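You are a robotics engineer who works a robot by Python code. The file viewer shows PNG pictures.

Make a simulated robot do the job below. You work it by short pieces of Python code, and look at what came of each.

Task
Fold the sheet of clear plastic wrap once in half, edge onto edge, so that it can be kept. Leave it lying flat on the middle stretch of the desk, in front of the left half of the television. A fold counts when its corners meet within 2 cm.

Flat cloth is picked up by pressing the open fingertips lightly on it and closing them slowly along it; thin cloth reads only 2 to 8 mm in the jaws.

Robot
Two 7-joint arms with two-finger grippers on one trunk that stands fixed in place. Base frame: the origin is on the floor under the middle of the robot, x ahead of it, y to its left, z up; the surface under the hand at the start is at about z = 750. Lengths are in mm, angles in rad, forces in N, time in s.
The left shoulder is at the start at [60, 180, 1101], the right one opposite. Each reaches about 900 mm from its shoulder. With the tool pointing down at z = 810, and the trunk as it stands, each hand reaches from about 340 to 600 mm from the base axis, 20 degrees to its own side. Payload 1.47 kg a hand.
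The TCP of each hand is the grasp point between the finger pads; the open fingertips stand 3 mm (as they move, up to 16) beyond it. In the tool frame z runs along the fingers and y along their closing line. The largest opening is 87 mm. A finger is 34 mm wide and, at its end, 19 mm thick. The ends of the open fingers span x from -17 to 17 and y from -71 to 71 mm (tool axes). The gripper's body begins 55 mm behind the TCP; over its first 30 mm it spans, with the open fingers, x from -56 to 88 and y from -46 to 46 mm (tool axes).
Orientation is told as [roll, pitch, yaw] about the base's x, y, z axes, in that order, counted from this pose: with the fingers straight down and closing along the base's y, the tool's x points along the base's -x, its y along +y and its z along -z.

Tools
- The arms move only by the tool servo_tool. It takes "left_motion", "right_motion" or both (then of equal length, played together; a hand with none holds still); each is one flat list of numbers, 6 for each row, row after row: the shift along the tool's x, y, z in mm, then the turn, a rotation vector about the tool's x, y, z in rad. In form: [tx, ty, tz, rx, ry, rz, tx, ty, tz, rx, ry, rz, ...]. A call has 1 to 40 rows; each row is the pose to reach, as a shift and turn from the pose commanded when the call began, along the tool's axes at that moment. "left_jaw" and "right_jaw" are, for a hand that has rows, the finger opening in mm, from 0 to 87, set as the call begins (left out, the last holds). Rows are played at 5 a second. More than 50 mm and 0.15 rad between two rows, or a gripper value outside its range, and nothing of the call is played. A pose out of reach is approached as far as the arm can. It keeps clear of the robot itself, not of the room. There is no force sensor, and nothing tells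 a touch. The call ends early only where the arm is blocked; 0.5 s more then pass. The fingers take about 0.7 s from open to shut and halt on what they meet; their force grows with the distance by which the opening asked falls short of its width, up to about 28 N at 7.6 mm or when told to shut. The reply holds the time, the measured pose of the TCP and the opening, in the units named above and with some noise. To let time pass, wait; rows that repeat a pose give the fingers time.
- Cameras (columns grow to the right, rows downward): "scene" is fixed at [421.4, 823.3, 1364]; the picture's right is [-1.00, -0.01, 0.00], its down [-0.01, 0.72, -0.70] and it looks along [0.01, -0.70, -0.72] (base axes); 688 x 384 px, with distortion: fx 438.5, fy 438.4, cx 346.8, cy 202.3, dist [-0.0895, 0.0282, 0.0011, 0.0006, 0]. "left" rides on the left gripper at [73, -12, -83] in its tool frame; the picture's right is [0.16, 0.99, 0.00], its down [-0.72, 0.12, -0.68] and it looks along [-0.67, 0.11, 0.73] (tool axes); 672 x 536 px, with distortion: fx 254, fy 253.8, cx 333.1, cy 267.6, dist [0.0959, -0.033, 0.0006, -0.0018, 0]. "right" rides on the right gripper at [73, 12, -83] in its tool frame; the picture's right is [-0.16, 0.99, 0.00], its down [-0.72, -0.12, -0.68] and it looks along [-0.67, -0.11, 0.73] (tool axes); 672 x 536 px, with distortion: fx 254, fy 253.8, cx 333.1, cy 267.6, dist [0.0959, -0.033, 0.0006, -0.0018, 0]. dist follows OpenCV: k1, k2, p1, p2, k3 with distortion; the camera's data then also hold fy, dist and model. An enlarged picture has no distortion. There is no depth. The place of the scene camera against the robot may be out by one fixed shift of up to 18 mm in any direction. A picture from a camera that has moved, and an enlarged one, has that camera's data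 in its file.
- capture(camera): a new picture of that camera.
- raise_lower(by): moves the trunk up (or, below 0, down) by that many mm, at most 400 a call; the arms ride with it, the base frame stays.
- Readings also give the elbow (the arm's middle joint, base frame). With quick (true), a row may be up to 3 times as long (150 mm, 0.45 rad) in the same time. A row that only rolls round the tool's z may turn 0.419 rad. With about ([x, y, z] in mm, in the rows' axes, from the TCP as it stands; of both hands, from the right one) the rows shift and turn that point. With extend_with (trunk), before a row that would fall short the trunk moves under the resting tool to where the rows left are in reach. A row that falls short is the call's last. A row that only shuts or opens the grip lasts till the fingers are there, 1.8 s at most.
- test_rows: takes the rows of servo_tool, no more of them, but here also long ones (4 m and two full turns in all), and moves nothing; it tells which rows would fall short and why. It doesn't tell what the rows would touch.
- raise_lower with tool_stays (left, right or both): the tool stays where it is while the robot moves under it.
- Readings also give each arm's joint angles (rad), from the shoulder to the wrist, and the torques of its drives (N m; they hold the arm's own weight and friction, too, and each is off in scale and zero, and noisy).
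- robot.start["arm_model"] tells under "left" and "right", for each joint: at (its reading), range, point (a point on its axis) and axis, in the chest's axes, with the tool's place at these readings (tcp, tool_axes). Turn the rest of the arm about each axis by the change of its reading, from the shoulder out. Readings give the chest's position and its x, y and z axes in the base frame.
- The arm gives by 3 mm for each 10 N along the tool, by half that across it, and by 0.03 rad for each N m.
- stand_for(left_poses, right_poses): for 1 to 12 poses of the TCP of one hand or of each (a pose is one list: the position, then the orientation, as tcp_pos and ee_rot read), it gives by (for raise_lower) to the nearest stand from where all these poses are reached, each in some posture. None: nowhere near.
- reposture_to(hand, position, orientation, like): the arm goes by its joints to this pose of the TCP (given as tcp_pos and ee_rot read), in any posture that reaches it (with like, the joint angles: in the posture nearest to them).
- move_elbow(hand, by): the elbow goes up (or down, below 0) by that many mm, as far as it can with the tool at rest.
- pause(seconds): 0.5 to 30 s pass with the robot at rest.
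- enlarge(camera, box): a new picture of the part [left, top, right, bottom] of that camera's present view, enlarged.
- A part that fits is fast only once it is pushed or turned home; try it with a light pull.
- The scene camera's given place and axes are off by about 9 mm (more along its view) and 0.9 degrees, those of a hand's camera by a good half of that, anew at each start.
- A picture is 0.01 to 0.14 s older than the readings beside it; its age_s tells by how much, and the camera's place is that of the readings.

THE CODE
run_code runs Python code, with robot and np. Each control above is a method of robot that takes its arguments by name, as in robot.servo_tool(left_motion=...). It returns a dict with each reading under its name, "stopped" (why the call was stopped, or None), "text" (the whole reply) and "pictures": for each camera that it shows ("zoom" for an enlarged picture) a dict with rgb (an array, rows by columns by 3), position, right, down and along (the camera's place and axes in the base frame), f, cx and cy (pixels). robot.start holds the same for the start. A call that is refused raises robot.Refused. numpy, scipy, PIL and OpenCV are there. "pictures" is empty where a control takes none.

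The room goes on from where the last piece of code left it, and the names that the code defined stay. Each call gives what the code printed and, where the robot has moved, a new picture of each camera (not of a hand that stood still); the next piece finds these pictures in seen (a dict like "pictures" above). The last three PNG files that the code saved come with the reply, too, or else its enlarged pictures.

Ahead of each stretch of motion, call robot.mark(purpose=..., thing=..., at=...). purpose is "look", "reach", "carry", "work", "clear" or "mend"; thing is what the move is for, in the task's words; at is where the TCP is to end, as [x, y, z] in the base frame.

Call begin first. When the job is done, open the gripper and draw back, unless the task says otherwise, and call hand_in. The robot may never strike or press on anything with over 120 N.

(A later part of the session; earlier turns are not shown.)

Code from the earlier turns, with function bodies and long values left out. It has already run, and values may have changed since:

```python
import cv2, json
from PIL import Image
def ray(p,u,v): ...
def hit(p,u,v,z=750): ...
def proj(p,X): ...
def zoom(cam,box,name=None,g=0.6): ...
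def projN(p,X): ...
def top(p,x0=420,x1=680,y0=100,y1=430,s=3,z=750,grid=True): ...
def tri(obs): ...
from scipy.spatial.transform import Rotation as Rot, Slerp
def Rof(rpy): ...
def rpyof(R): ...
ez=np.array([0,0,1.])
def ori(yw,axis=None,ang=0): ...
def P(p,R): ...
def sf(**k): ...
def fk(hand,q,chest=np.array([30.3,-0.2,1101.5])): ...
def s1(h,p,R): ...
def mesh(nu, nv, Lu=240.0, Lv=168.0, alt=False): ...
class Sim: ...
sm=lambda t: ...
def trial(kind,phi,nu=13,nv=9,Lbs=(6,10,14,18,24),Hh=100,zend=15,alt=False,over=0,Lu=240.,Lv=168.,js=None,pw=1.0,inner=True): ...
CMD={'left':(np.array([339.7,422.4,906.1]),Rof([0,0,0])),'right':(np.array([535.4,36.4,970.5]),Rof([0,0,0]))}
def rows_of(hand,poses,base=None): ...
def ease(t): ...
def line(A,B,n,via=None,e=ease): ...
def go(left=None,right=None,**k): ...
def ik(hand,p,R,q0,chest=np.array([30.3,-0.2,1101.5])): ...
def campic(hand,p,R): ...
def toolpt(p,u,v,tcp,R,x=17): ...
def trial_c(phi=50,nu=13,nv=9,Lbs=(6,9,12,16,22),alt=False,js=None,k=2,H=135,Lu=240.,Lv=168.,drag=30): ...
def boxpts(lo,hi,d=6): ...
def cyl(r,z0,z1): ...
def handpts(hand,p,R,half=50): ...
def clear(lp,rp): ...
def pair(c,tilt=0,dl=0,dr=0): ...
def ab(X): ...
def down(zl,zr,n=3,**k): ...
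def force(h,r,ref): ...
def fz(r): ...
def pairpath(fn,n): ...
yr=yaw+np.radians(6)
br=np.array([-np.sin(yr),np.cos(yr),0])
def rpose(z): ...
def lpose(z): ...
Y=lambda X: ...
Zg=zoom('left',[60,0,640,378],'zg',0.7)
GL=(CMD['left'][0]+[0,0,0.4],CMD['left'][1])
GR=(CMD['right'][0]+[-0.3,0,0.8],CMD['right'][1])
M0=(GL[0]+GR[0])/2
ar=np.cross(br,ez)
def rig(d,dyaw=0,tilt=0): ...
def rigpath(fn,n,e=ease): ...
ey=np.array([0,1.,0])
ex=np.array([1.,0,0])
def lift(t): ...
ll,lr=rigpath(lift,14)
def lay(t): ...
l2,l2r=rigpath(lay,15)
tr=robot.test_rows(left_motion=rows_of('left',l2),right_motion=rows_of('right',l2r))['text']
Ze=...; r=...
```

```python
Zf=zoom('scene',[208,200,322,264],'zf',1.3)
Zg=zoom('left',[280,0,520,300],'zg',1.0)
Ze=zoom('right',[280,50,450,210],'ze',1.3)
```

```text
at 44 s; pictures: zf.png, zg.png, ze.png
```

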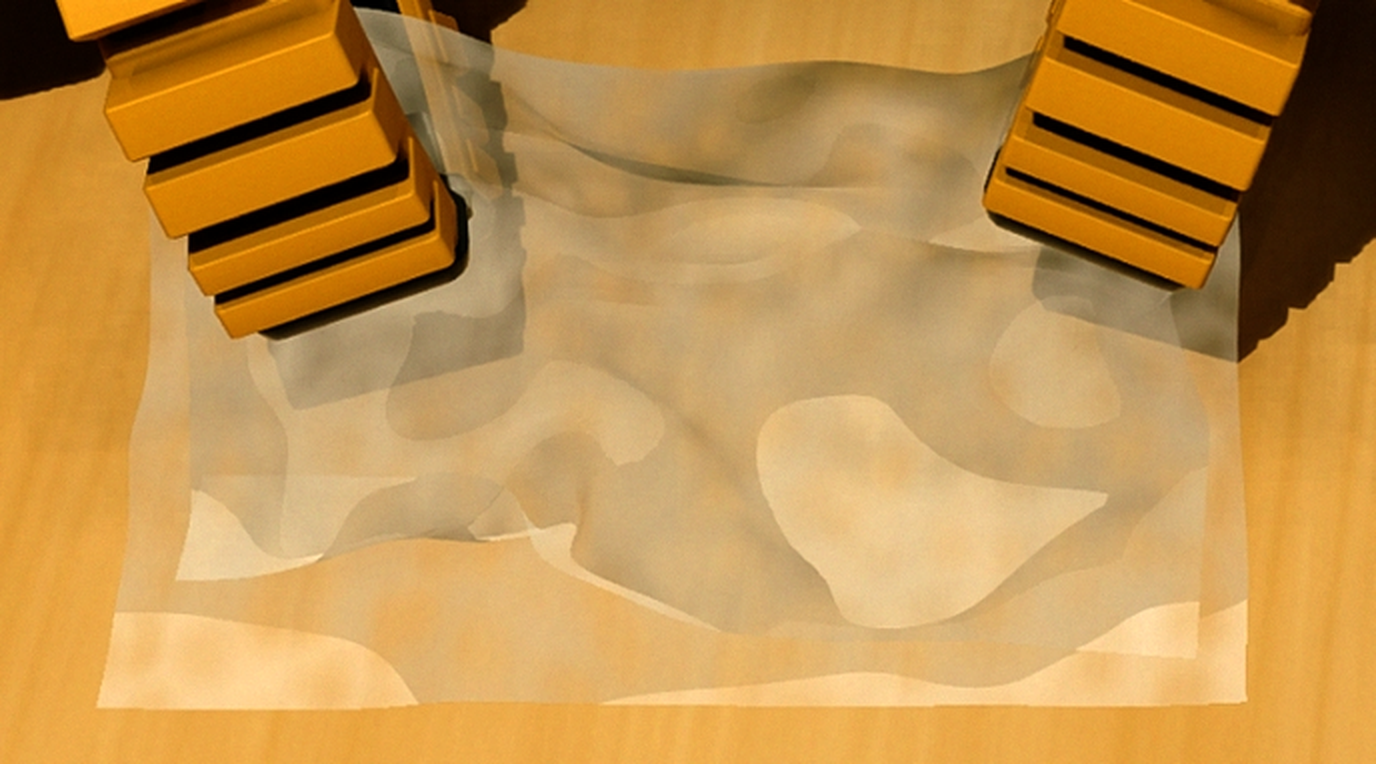

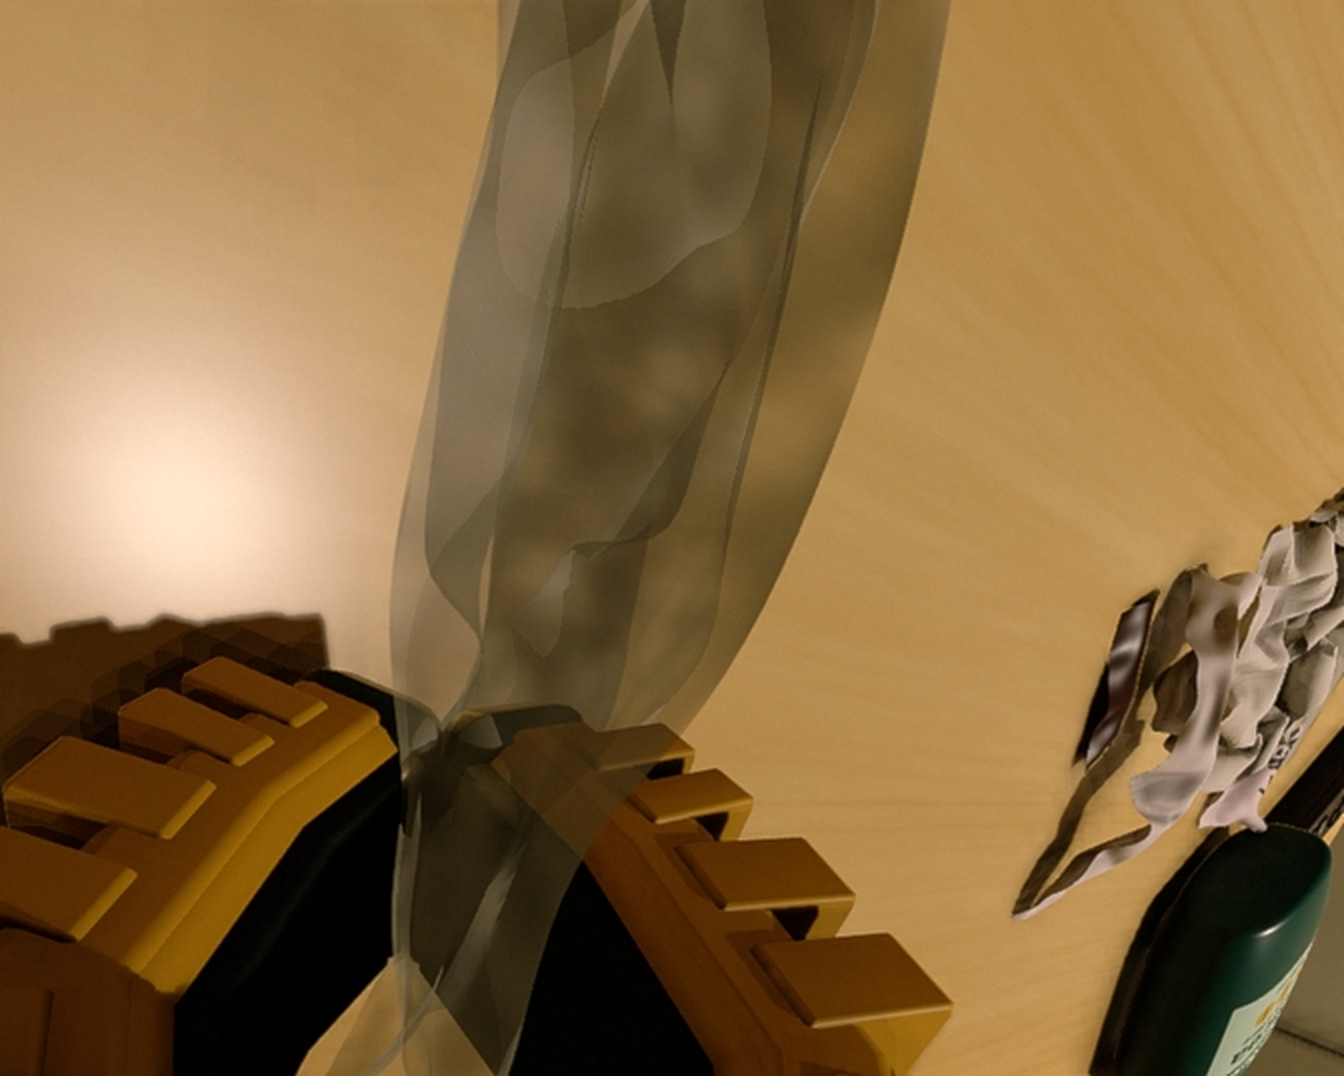

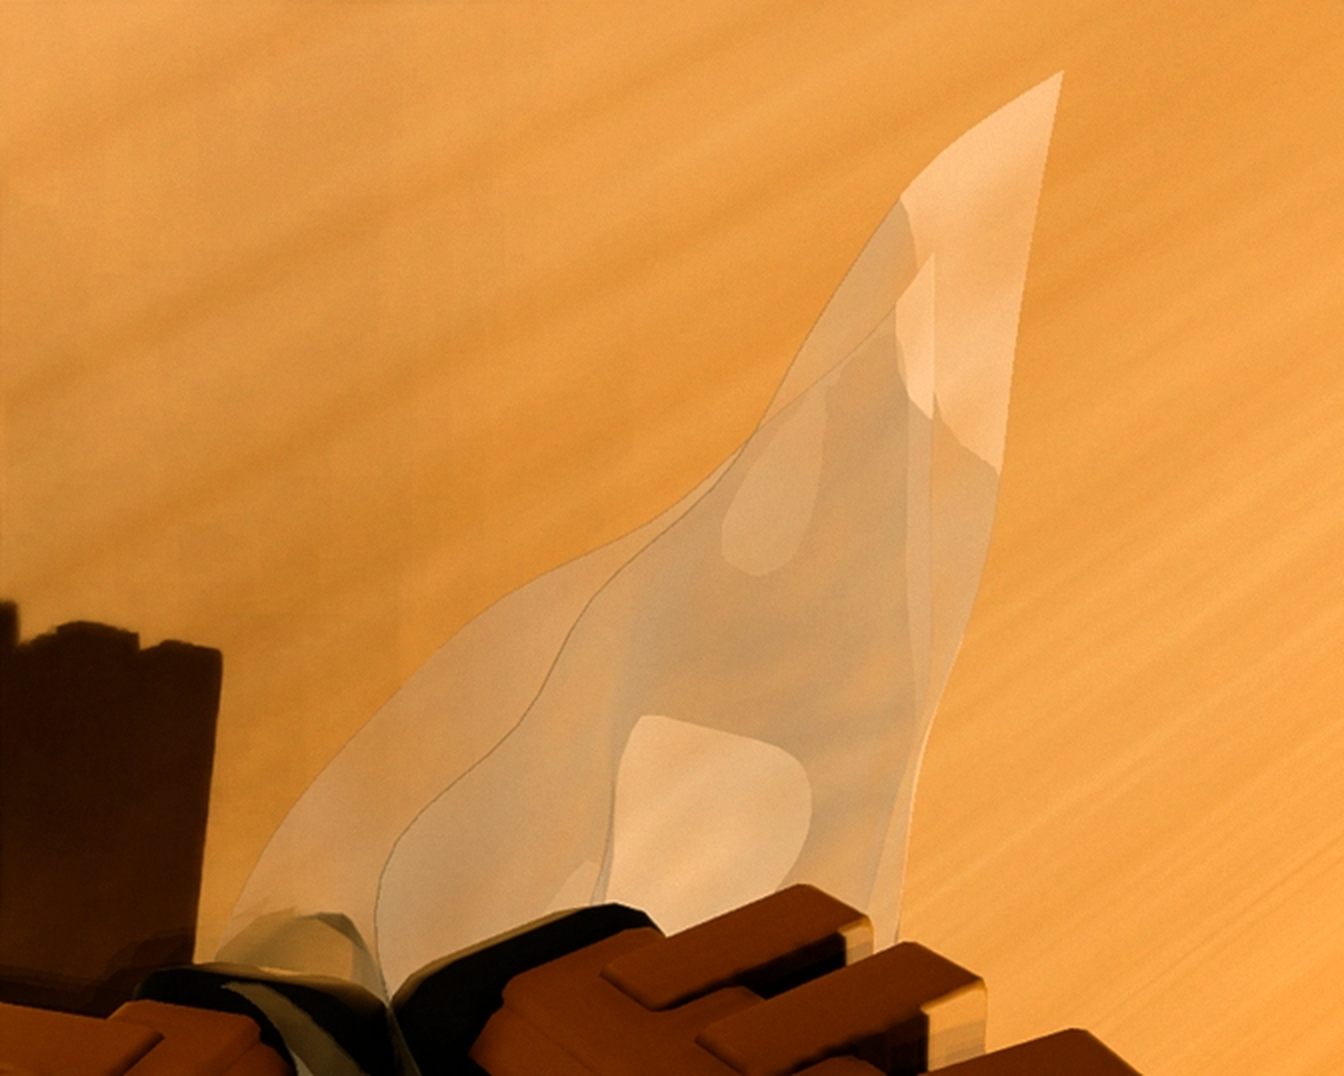

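```python
SO=np.array([23,13,0.])
def sc(p,u,v,z=751): return hit(p,u/2,v/2,z)-SO
cs={'botfar':(97,708),'topfar':(176,580),'botnear':(1247,702),'topnear':(1196,658),'mid':(575,555),'m2':(725,632)}
for k,uv in cs.items(): print(k,sc(Zf,*uv))
print('R cam bot',hit(Ze,1063/2,35,751),'top',hit(Ze,935/2,255/2,751),hit(Ze,935/2,255/2,756))
a_=Zf['rgb'].astype(float)[100:382,20:400]
g=a_[...,2]; g=cv2.GaussianBlur(g,(0,0),0.7); lo,hi=np.percentile(g,[20,99.5]); g=np.clip((g-lo)/(hi-lo),0,1)
Image.fromarray((g*255).astype(np.uint8)).resize((1330,987),Image.BICUBIC).save('t1.png')
Zg=zoom('left',[300,120,480,345],'zg',0.8)
```

```text
botfar [633.8 356.4 751. ]
topfar [627.3 332.6 751. ]
botnear [465.6 353.  751. ]
topnear [473.7 345.1 751. ]
mid [568.4 327.1 751. ]
m2 [543.9 341.2 751. ]
R cam bot [462.1 351.2 751. ] top [469.1 342.1 751. ] [464.4 335.9 756. ]
at 44 s; pictures: t1.png, zg.png
```

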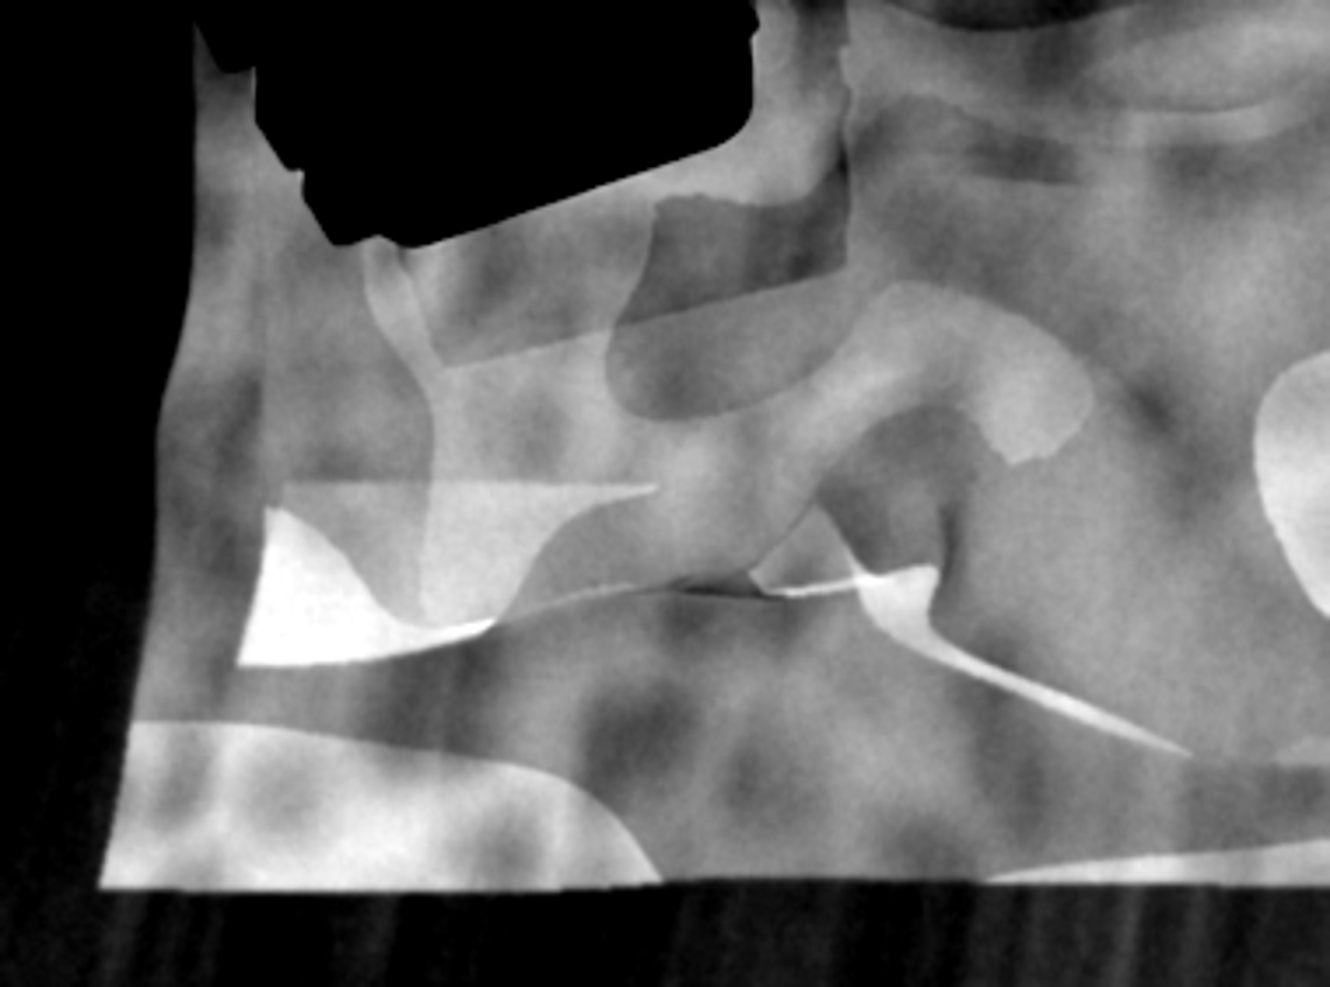

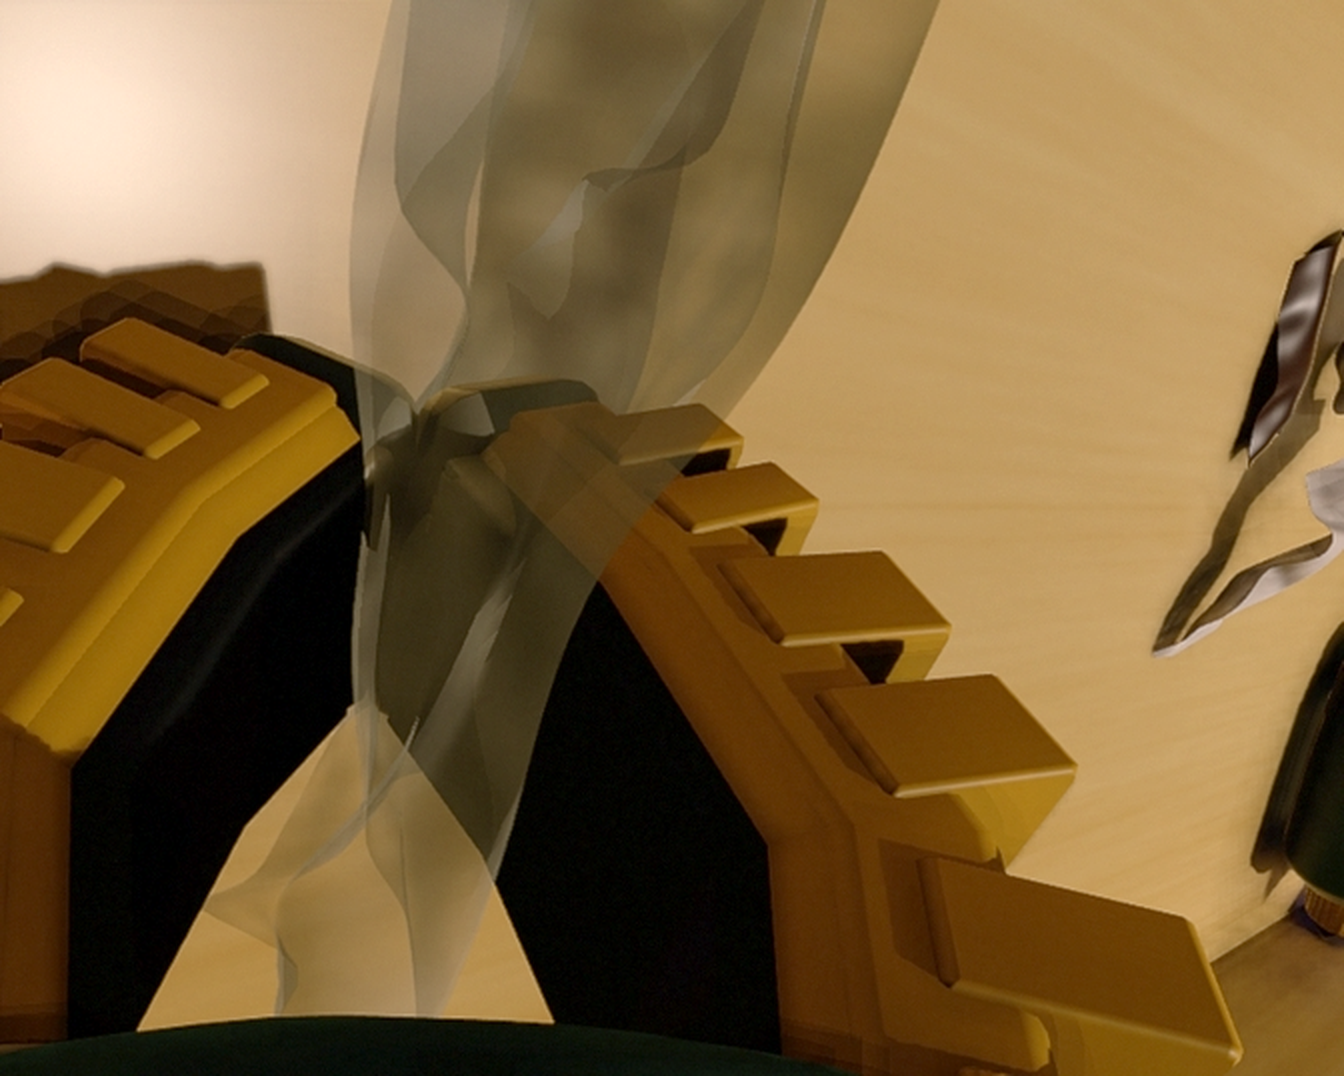

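```python
def lift2(t): return (ey*(3+127*t**1.7)-ex*2+ez*(16+66*(1-(1-t)**1.8)),-8,35)
ll,lr=rigpath(lift2,12)
tr=robot.test_rows(left_motion=rows_of('left',ll),right_motion=rows_of('right',lr))['text']; print(tr)
if 'every row' in tr:
    robot.mark(purpose='mend',thing='sheet of clear plastic wrap',at=[float(v) for v in ll[-1][0]])
    r=go(left=ll,right=lr)
    Ze=zoom('right',[150,20,470,280],'ze',1.0)
    Zf=zoom('scene',[190,215,330,315],'zf',1.0)
    Zg=zoom('left',[130,0,510,340],'zg',1.0)
```

```text
every row is in reach
left cmd [612.7 411.8 849.5] meas [612.2 412.  849.2] rot [0.633, 0.228, 0.258] w 1.9 tq [-7.59, -25.61, 2.86, -5.51, -0.49, 0.46, 0.13]
right cmd [496.4 402.3 851.7] meas [495.3 402.6 850.7] rot [0.655, -0.354, -0.165] w 1.1 tq [-6.78, -25.79, -0.33, -6.23, -0.02, -0.92, -0.18]
t 46.7 stopped None chest [30.1, 0.2, 1101.6]
at 48 s; pictures: scene, right, left, ze.png, zf.png, zg.png
```

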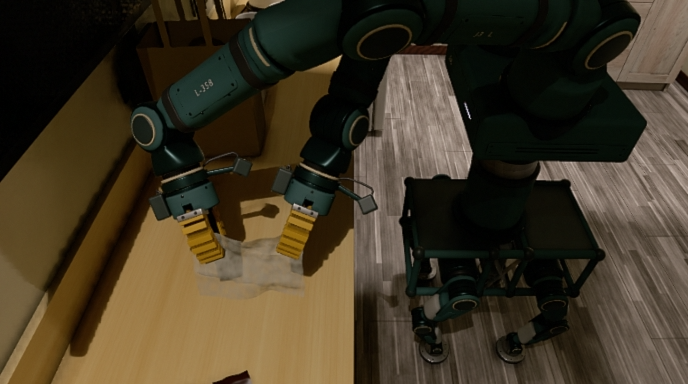

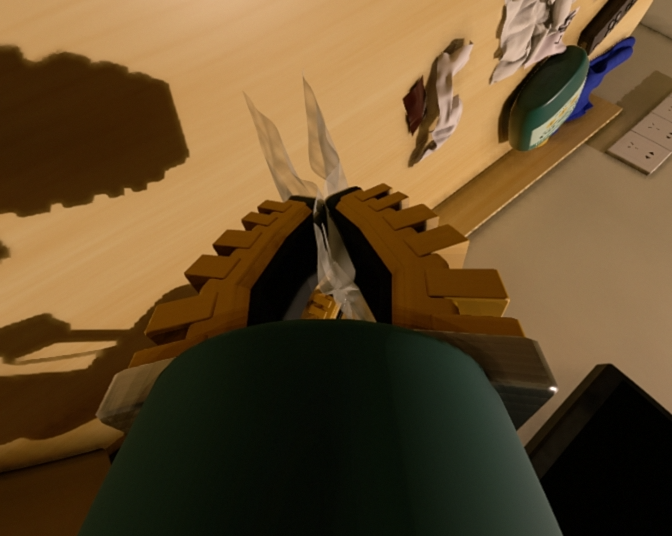

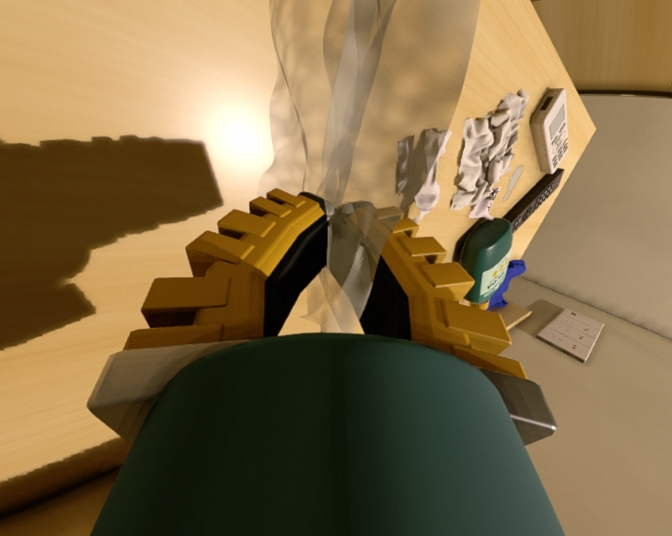

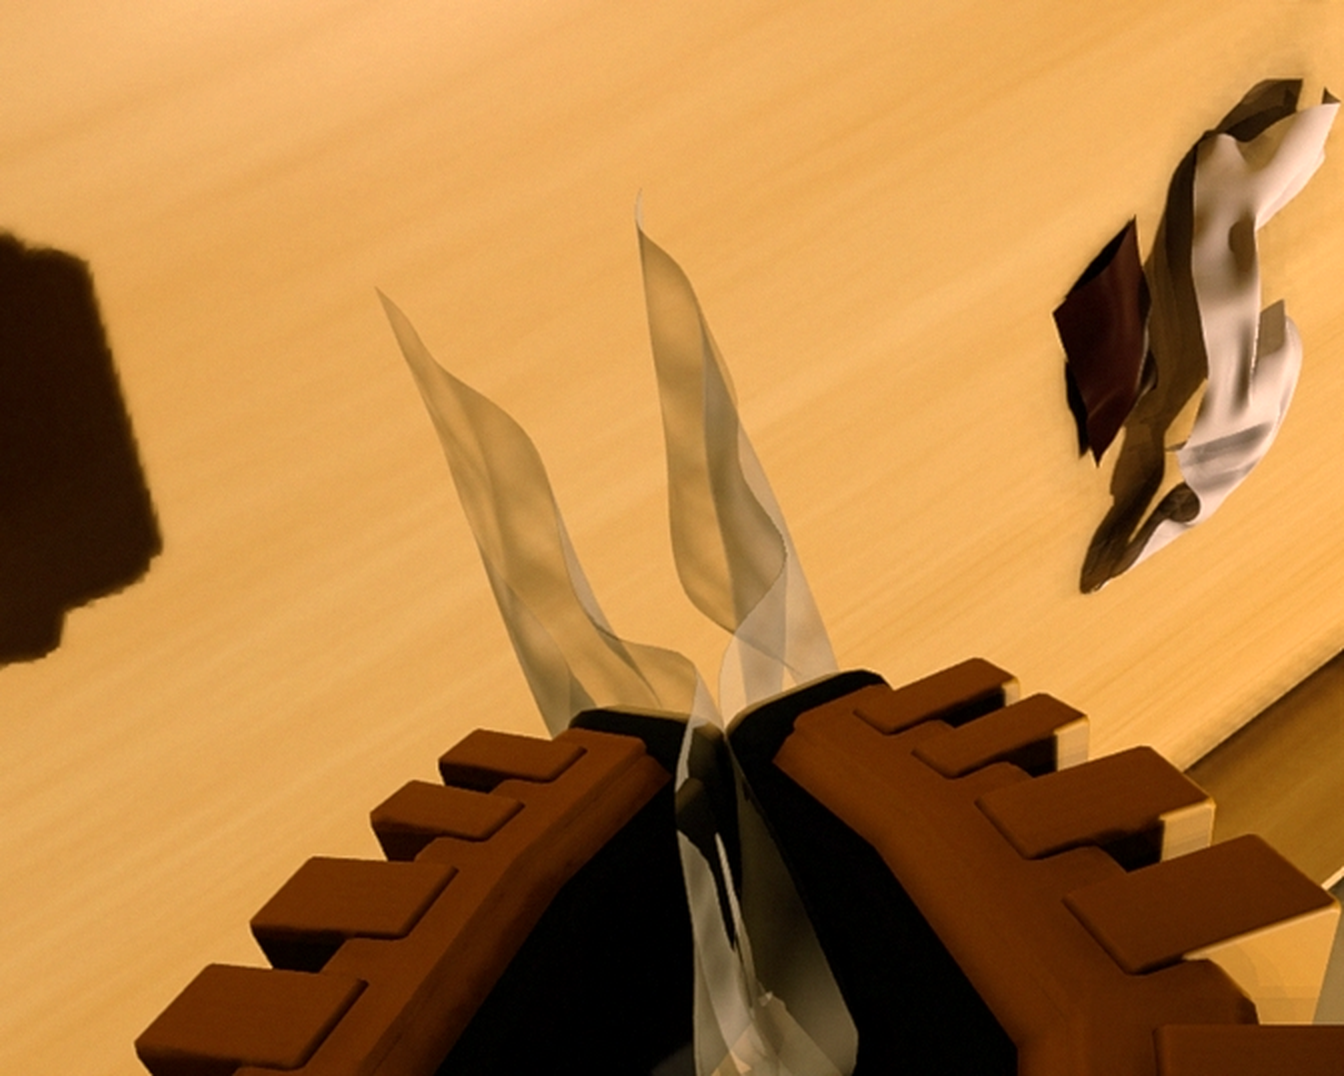

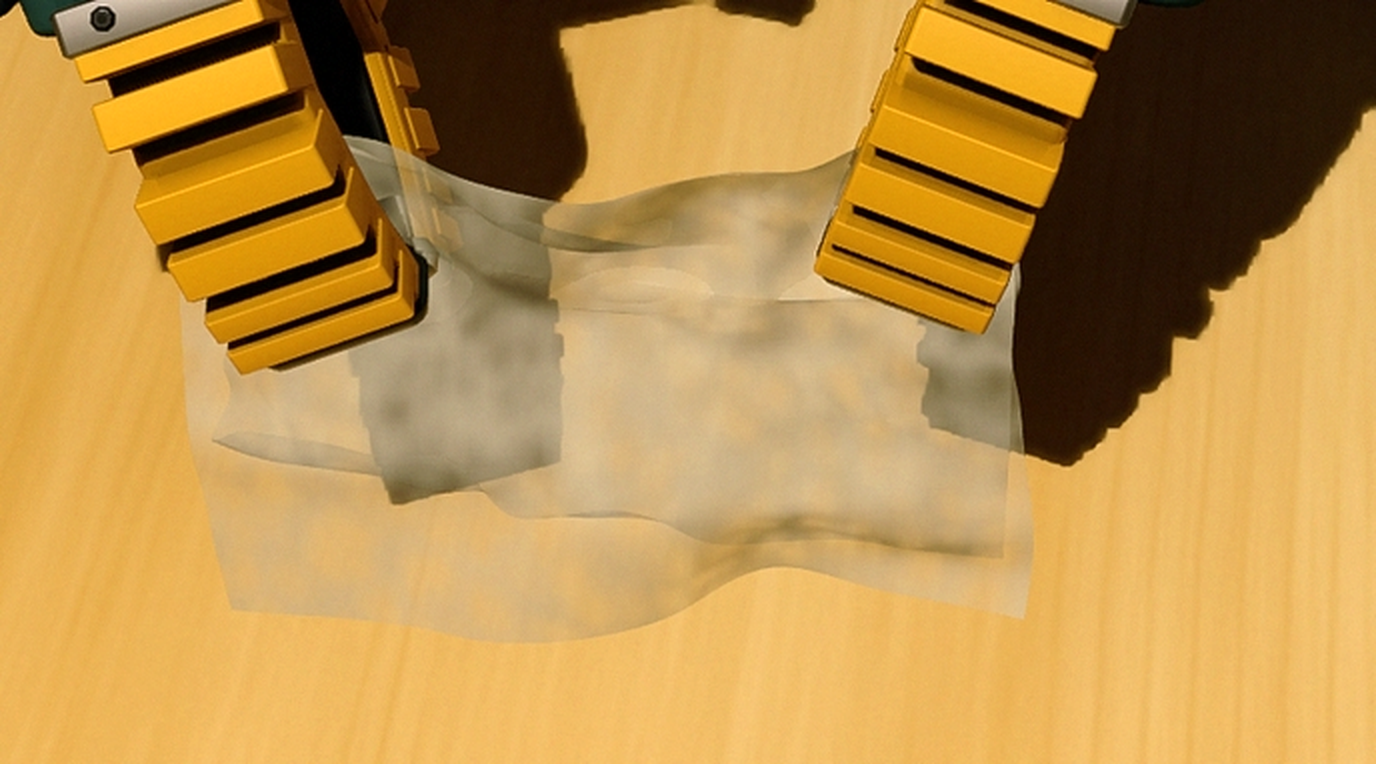

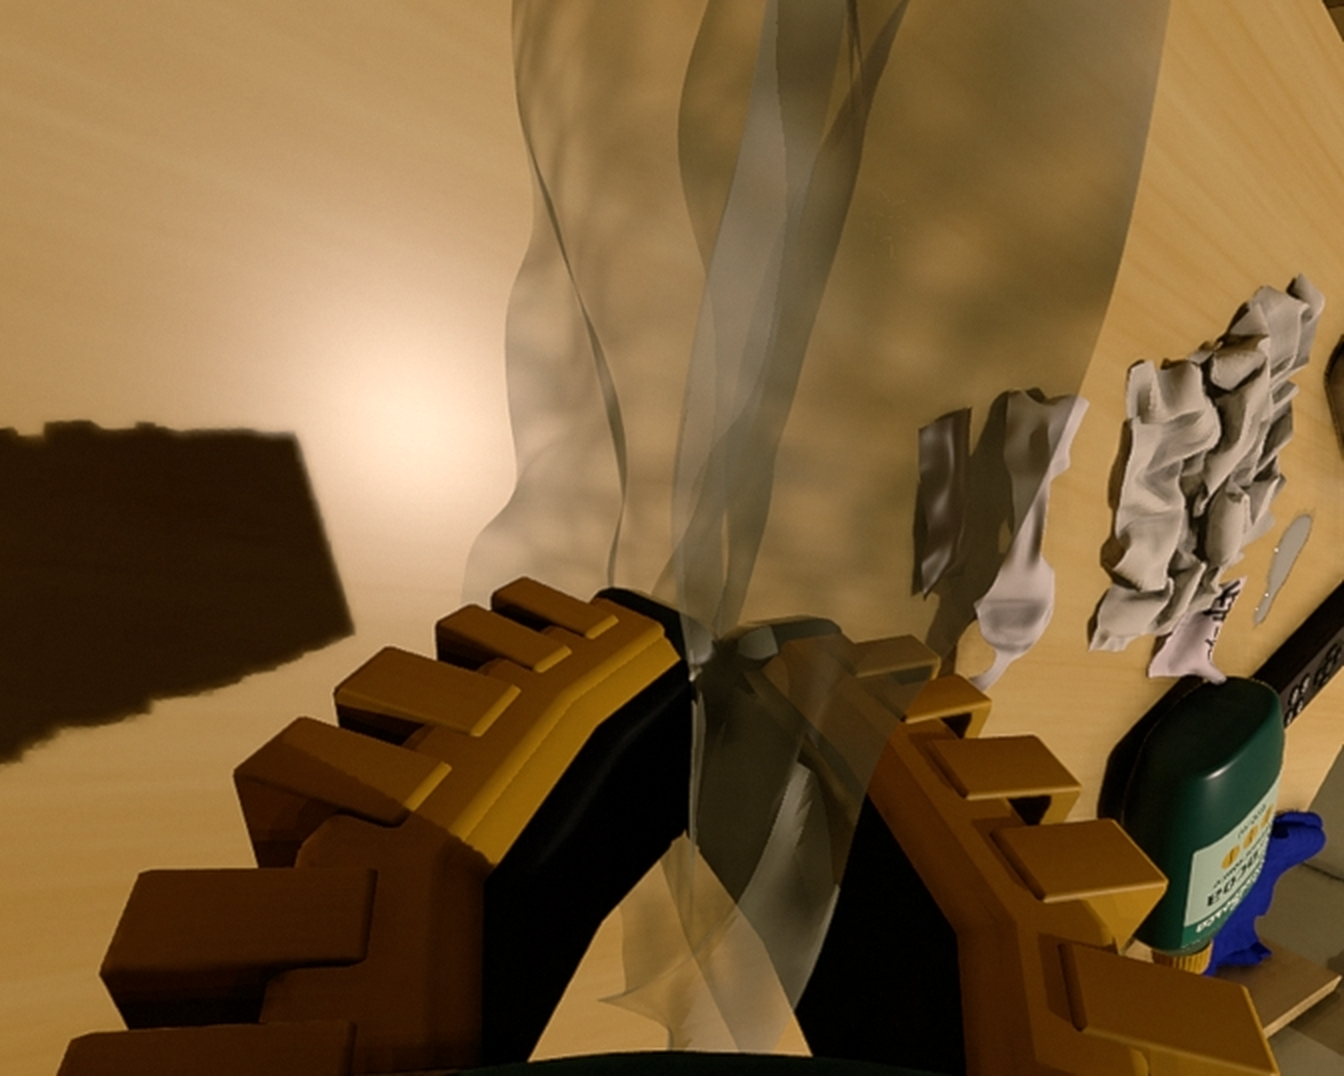

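```python
def shifted(p,d):
    q=dict(p); q['position']=np.array(p['position'],float)+d; return q
Sf=shifted(Zf,-SO-[3,1.5,0]); Re=shifted(Ze,-2*Ze['along']); Lg=shifted(Zg,7*Zg['along'])
print('bot near',tri([(Sf,1003/2,557/2),(Re,375/2,144)]))
print('top near',tri([(Sf,1025/2,309),(Re,320,94)]))
tl=np.array(r['left_tcp_pos']); Rl=Rof(r['left_ee_rot']); nipL=tl+Rl@[-12,0,9]
trr=np.array(r['right_tcp_pos']); nipR=trr+Rof(r['right_ee_rot'])@[12,0,9]; print('nips',nipL,nipR)
def dense(pts,n=40):
    pts=np.array(pts,float); return np.vstack([np.linspace(pts[i],pts[i+1],n) for i in range(len(pts)-1)])
curve=dense([(513,0),(516,100),(532,200),(528,245),(510,295),(505,350),(513,420),(517,470),(500,510),(472,545),(463,595)],8)
for uv in [(400,502),(490,495),(520,516),(620,514),(700,541),(800,535)]:
    best=min(((tri([(Sf,uv[0]/2,uv[1]/2),(Lg,c[0]/2,c[1]/2)]),c) for c in curve),key=lambda t:t[0][1][0]); print(uv,best[0][0],round(best[0][1][0],1),best[1])
for nm,uv in (('botfar',(213,440)),('topfar',(232,608))):
    print(nm,[ (hit(Sf,uv[0]/2,uv[1]/2,z).round().tolist(),round(np.linalg.norm(hit(Sf,uv[0]/2,uv[1]/2,z)-nipL))) for z in (760,770,780,790)])
```

```text
bot near (array([474. , 417.5, 757.9]), [1.4489449493735462, 1.4489449493734754])
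top near (array([465.9, 444.4, 777.4]), [1.1511366585544183, 1.1511366585544707])
nips [620.6 419.7 839.4] [487.5 409.5 839.8]
(400, 502) [603.1 413.6 771.7] 0.2 [464.3 587.9]
(490, 495) [582.  416.7 779.4] 0.0 [514.6 475.7]
(520, 516) [576.1 418.3 774.2] 0.3 [514.1 434.3]
(620, 514) [555.8 415.9 771.6] 0.1 [510. 295.]
(700, 541) [539.2 419.3 766.8] 0.1 [529.7 185.7]
(800, 535) [518.7 415.1 763.3] 0.0 [513.4  14.3]
botfar [([652.0, 390.0, 760.0], 90), ([648.0, 397.0, 770.0], 78), ([644.0, 404.0, 780.0], 66), ([639.0, 411.0, 790.0], 54)]
topfar [([637.0, 433.0, 760.0], 82), ([633.0, 439.0, 770.0], 73), ([629.0, 445.0, 780.0], 65), ([625.0, 451.0, 790.0], 59)]
at 48 s; pictures: none, as the robot has not moved
```

```python
def lay2(t): return (ey*(130-76*t)-ex*2+ez*(82-38*t**0.85),-8,35+8*min(1,t*1.6))
l2,l2r=rigpath(lay2,11)
tr=robot.test_rows(left_motion=rows_of('left',l2),right_motion=rows_of('right',l2r))['text']; print(tr,clear(l2,l2r).min(0))
if 'every row' in tr:
    robot.mark(purpose='carry',thing='sheet of clear plastic wrap',at=[float(v) for v in l2[-1][0]])
    r=go(left=l2,right=l2r)
    Ze=zoom('right',[190,20,490,260],'ze',1.0)
    Zf=zoom('scene',[200,205,325,290],'zf',1.0)
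    Zg=zoom('left',[170,0,510,340],'zg',1.0)
```

```text
every row is in reach [ 21.3  60.6 150.3 764.1 765.1]
left cmd [612.7 336.  811.5] meas [611.6 335.8 811.3] rot [0.77, 0.206, 0.288] w 1.9 tq [-7.55, -25.01, 2.87, -4.85, -0.42, 0.7, 0.12]
right cmd [496.4 326.2 813.7] meas [496.  327.5 813.6] rot [0.803, -0.317, -0.217] w 1.1 tq [-7.34, -24.36, 2.47, -4.57, -0.24, -0.97, -0.27]
t 50.2 stopped None chest [30.2, 0.2, 1101.8]
at 50 s; pictures: scene, right, left, ze.png, zf.png, zg.png
```

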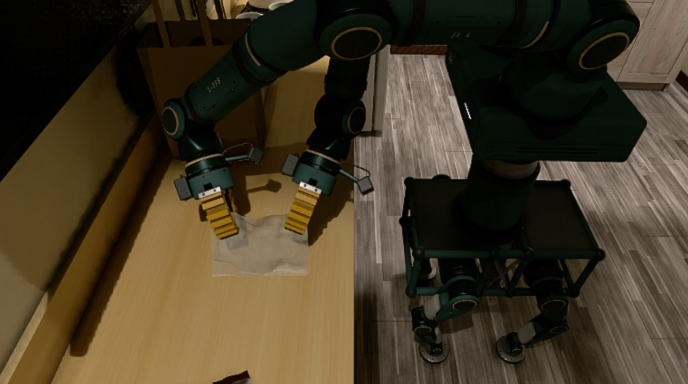

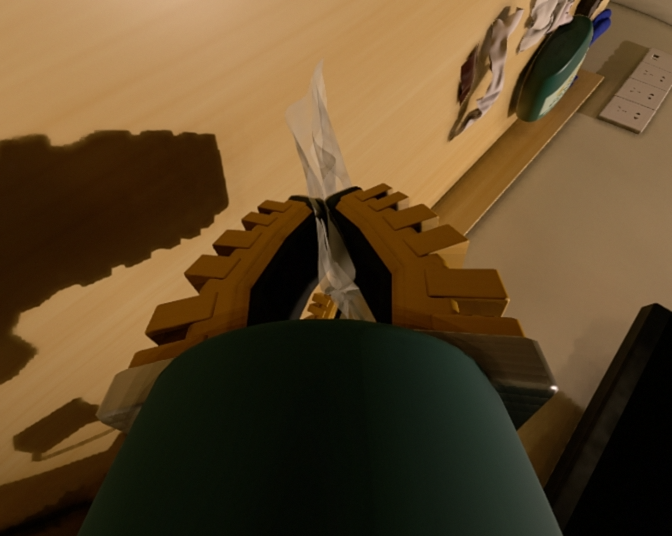

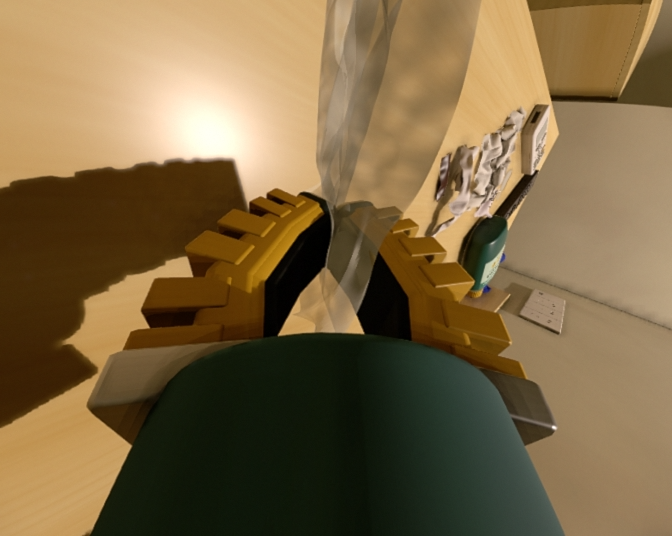

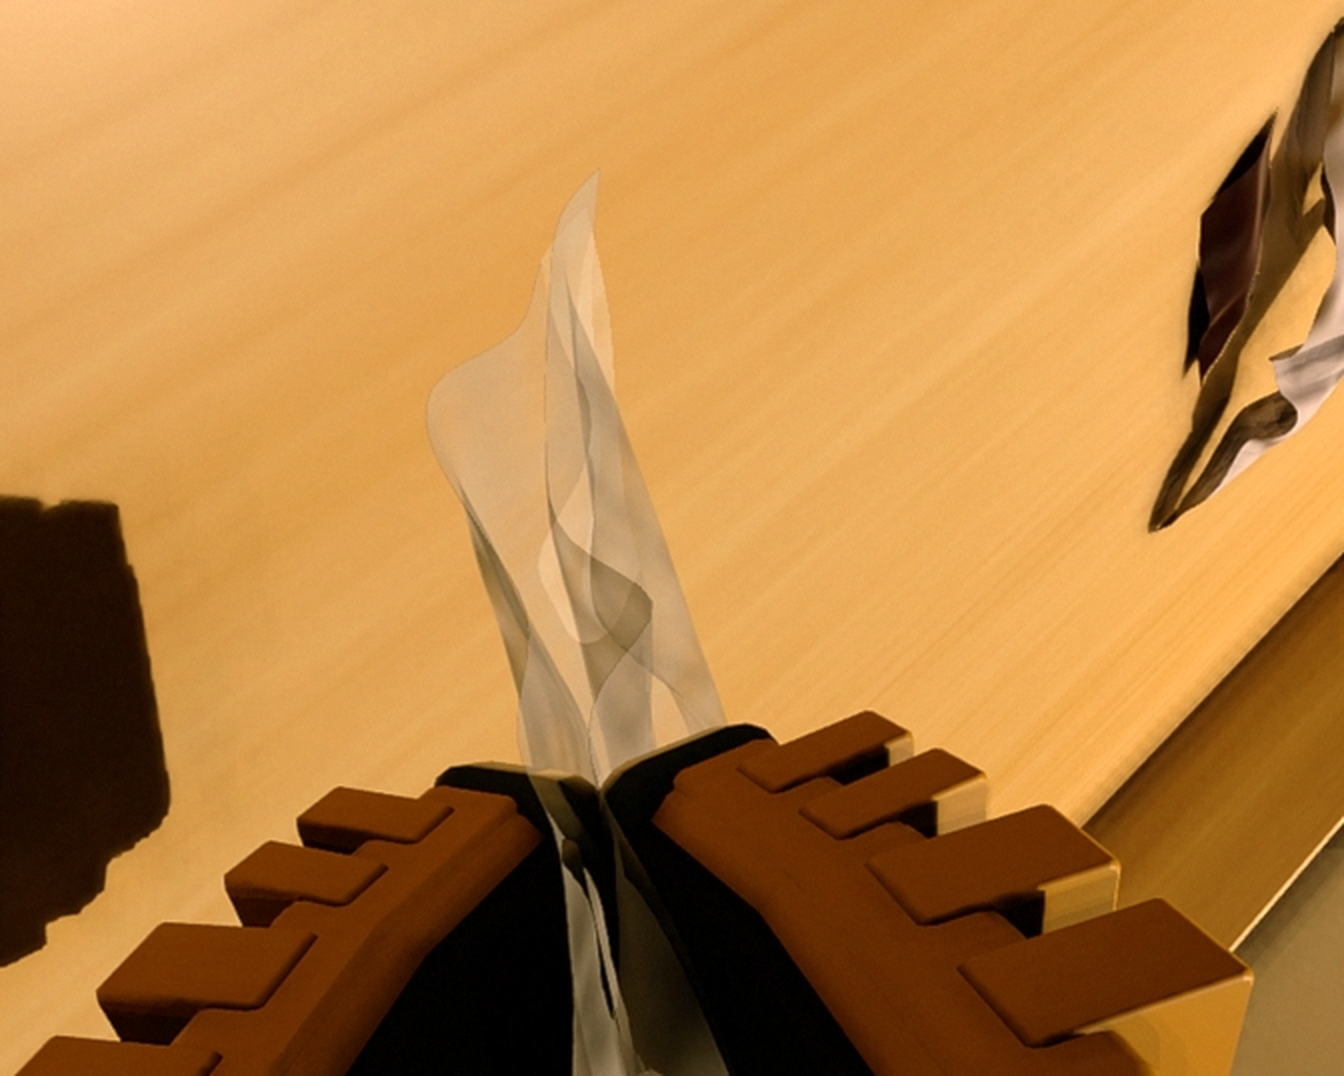

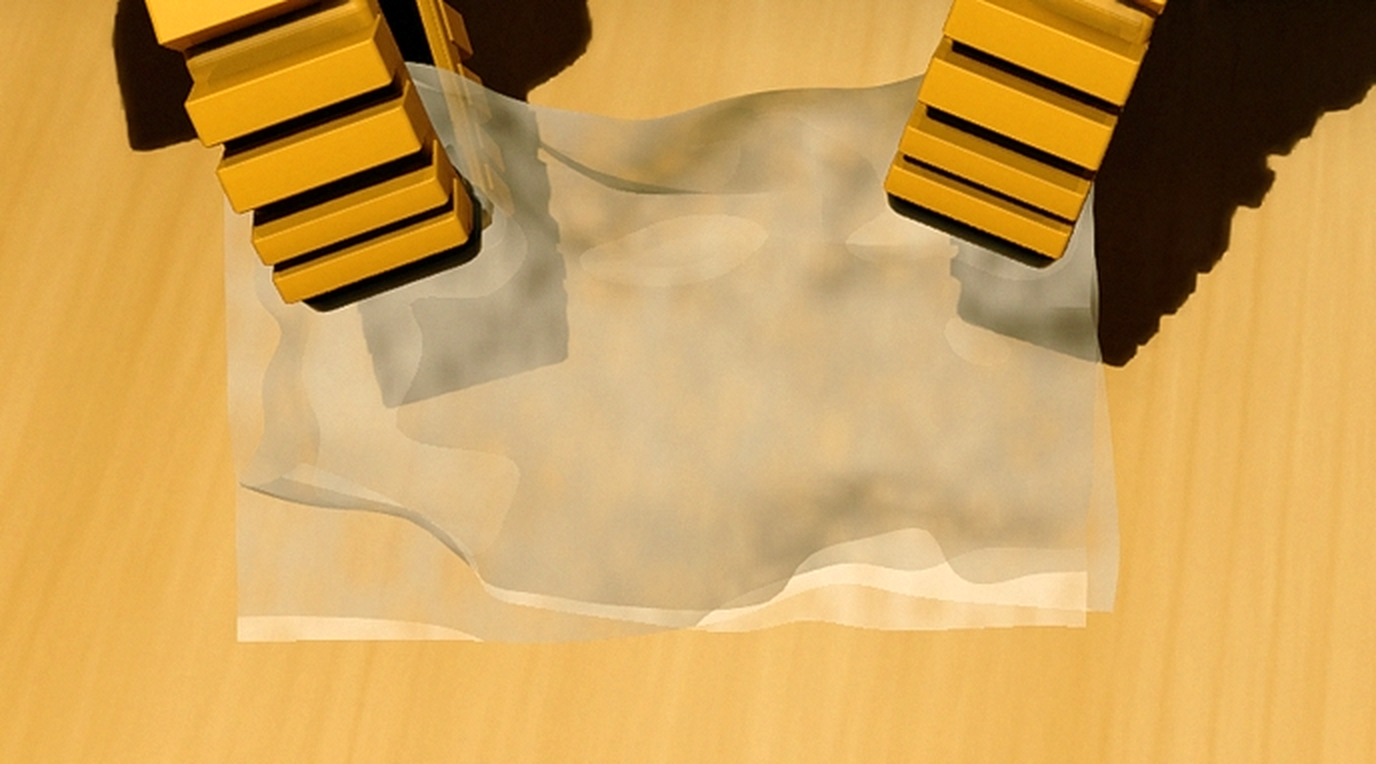

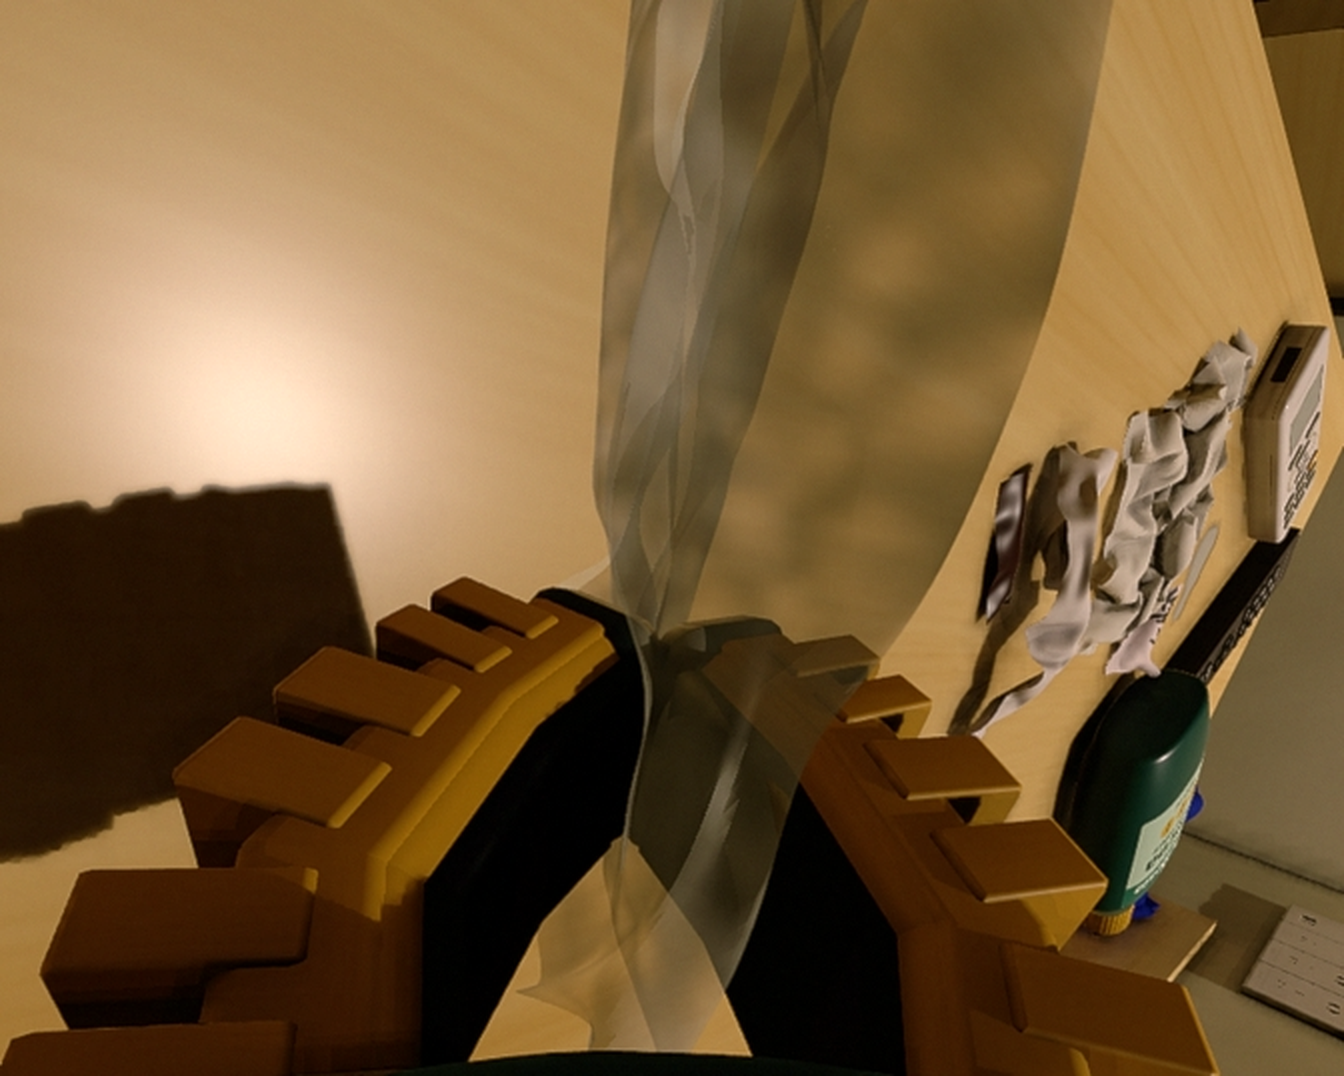

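```python
YW=6.0   # extra yaw on top of the grip's 13 degrees
y2=yr+np.radians(YW); b2=np.array([-np.sin(y2),np.cos(y2),0]); a2=np.cross(b2,ez)
END=np.array([535,300,M0[2]])-M0
A0=ey*54-ex*2; A1=END-125*b2
def swing(t): 
    u=t**1.3
    return (A0+(A1-A0)*u+ez*(44+42*(1-(1-t)**3)),-8+(YW+8)*u,43-78*t)
def layA(t): return (END-(125-80*t)*b2+ez*(86-44*t**0.85),YW,-35-7*min(1,t*1.6))
def layB(t): return (END-(45-45*t)*b2+ez*(42-25*t),YW,-42)
def off(t): return (END+45*t*b2+ez*(17+45*t),YW,-42+22*t)
sl,sr=rigpath(swing,16); al,ar_=rigpath(layA,11); bl,br_=rigpath(layB,7); ol,or_=rigpath(off,6)
print(clear(sl+al+bl+ol,sr+ar_+br_+or_).min(0))
print(robot.test_rows(left_motion=rows_of('left',sl+al+bl+ol),right_motion=rows_of('right',sr+ar_+br_+or_))['text'])
q=np.array(r['right_joint angles'])
for p_,R_ in (sr+ar_+br_+or_)[::3]:
    q,e=ik('right',p_,R_,q); pts=fk('right',q)[2]; print(np.round(q,2).tolist(),round(e,1),round(np.linalg.norm(pts[5]-pts[1])))
```

```text
[ 21.3  62.1  56.6 739.  737. ]
every row is in reach
[-0.69, 1.36, -0.0, 1.56, -0.18, -0.33, 0.89] 0.0 552
[-0.83, 1.31, -0.14, 1.55, -0.12, -0.15, 0.9] 0.0 552
[-1.02, 1.29, -0.35, 1.53, -0.16, 0.16, 0.91] 0.0 557
[-1.16, 1.34, -0.52, 1.52, -0.27, 0.41, 0.89] 0.0 560
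[-1.25, 1.42, -0.65, 1.54, -0.37, 0.52, 0.87] 0.0 555
[-1.29, 1.46, -0.7, 1.56, -0.41, 0.54, 0.86] 0.0 551
[-1.3, 1.51, -0.69, 1.51, -0.41, 0.59, 0.88] 0.0 563
[-1.32, 1.6, -0.67, 1.36, -0.4, 0.73, 0.89] 0.0 591
[-1.32, 1.66, -0.65, 1.25, -0.38, 0.81, 0.9] 0.0 612
[-1.32, 1.68, -0.64, 1.21, -0.38, 0.84, 0.9] 0.0 618
[-1.31, 1.74, -0.62, 1.09, -0.36, 0.91, 0.9] 0.0 638
[-1.3, 1.79, -0.61, 0.99, -0.35, 0.97, 0.9] 0.0 651
[-1.3, 1.67, -0.56, 1.09, -0.31, 0.84, 0.91] 0.0 638
[-1.28, 1.56, -0.51, 1.17, -0.26, 0.71, 0.91] 0.0 625
at 50 s; pictures: scene
```

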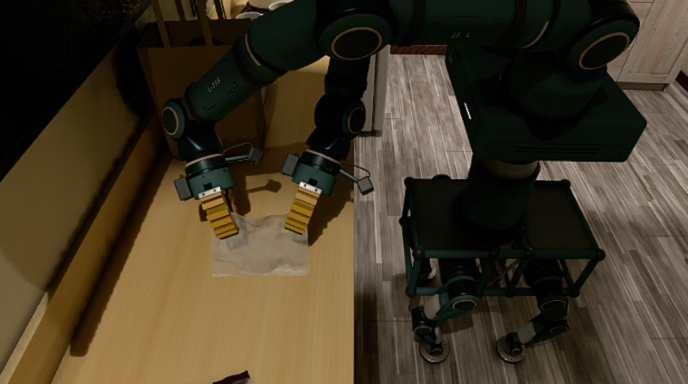

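```python
robot.mark(purpose='mend',thing='sheet of clear plastic wrap',at=[float(v) for v in sl[-1][0]])
r=go(left=sl,right=sr)
Ze=zoom('right',[190,20,490,260],'ze',1.0)
Zf=zoom('scene',[200,140,345,240],'zf',0.7)
Zg=zoom('left',[170,0,510,340],'zg',1.0)
```

```text
left cmd [631.8 200.2 854.8] meas [632.1 200.7 855.4] rot [-0.63, 0.232, 0.171] w 1.9 tq [-7.44, -23.03, 7.85, -2.73, 0.77, -0.01, 0.08]
right cmd [520.8 163.9 854.4] meas [520.7 162.7 854.4] rot [-0.661, -0.352, 0.596] w 1.1 tq [-5.72, -22.62, -6.36, -3.71, -0.57, 0.19, -0.24]
t 53.9 stopped None chest [30.6, -0.9, 1098.4]
at 55 s; pictures: scene, right, left, ze.png, zf.png, zg.png
```

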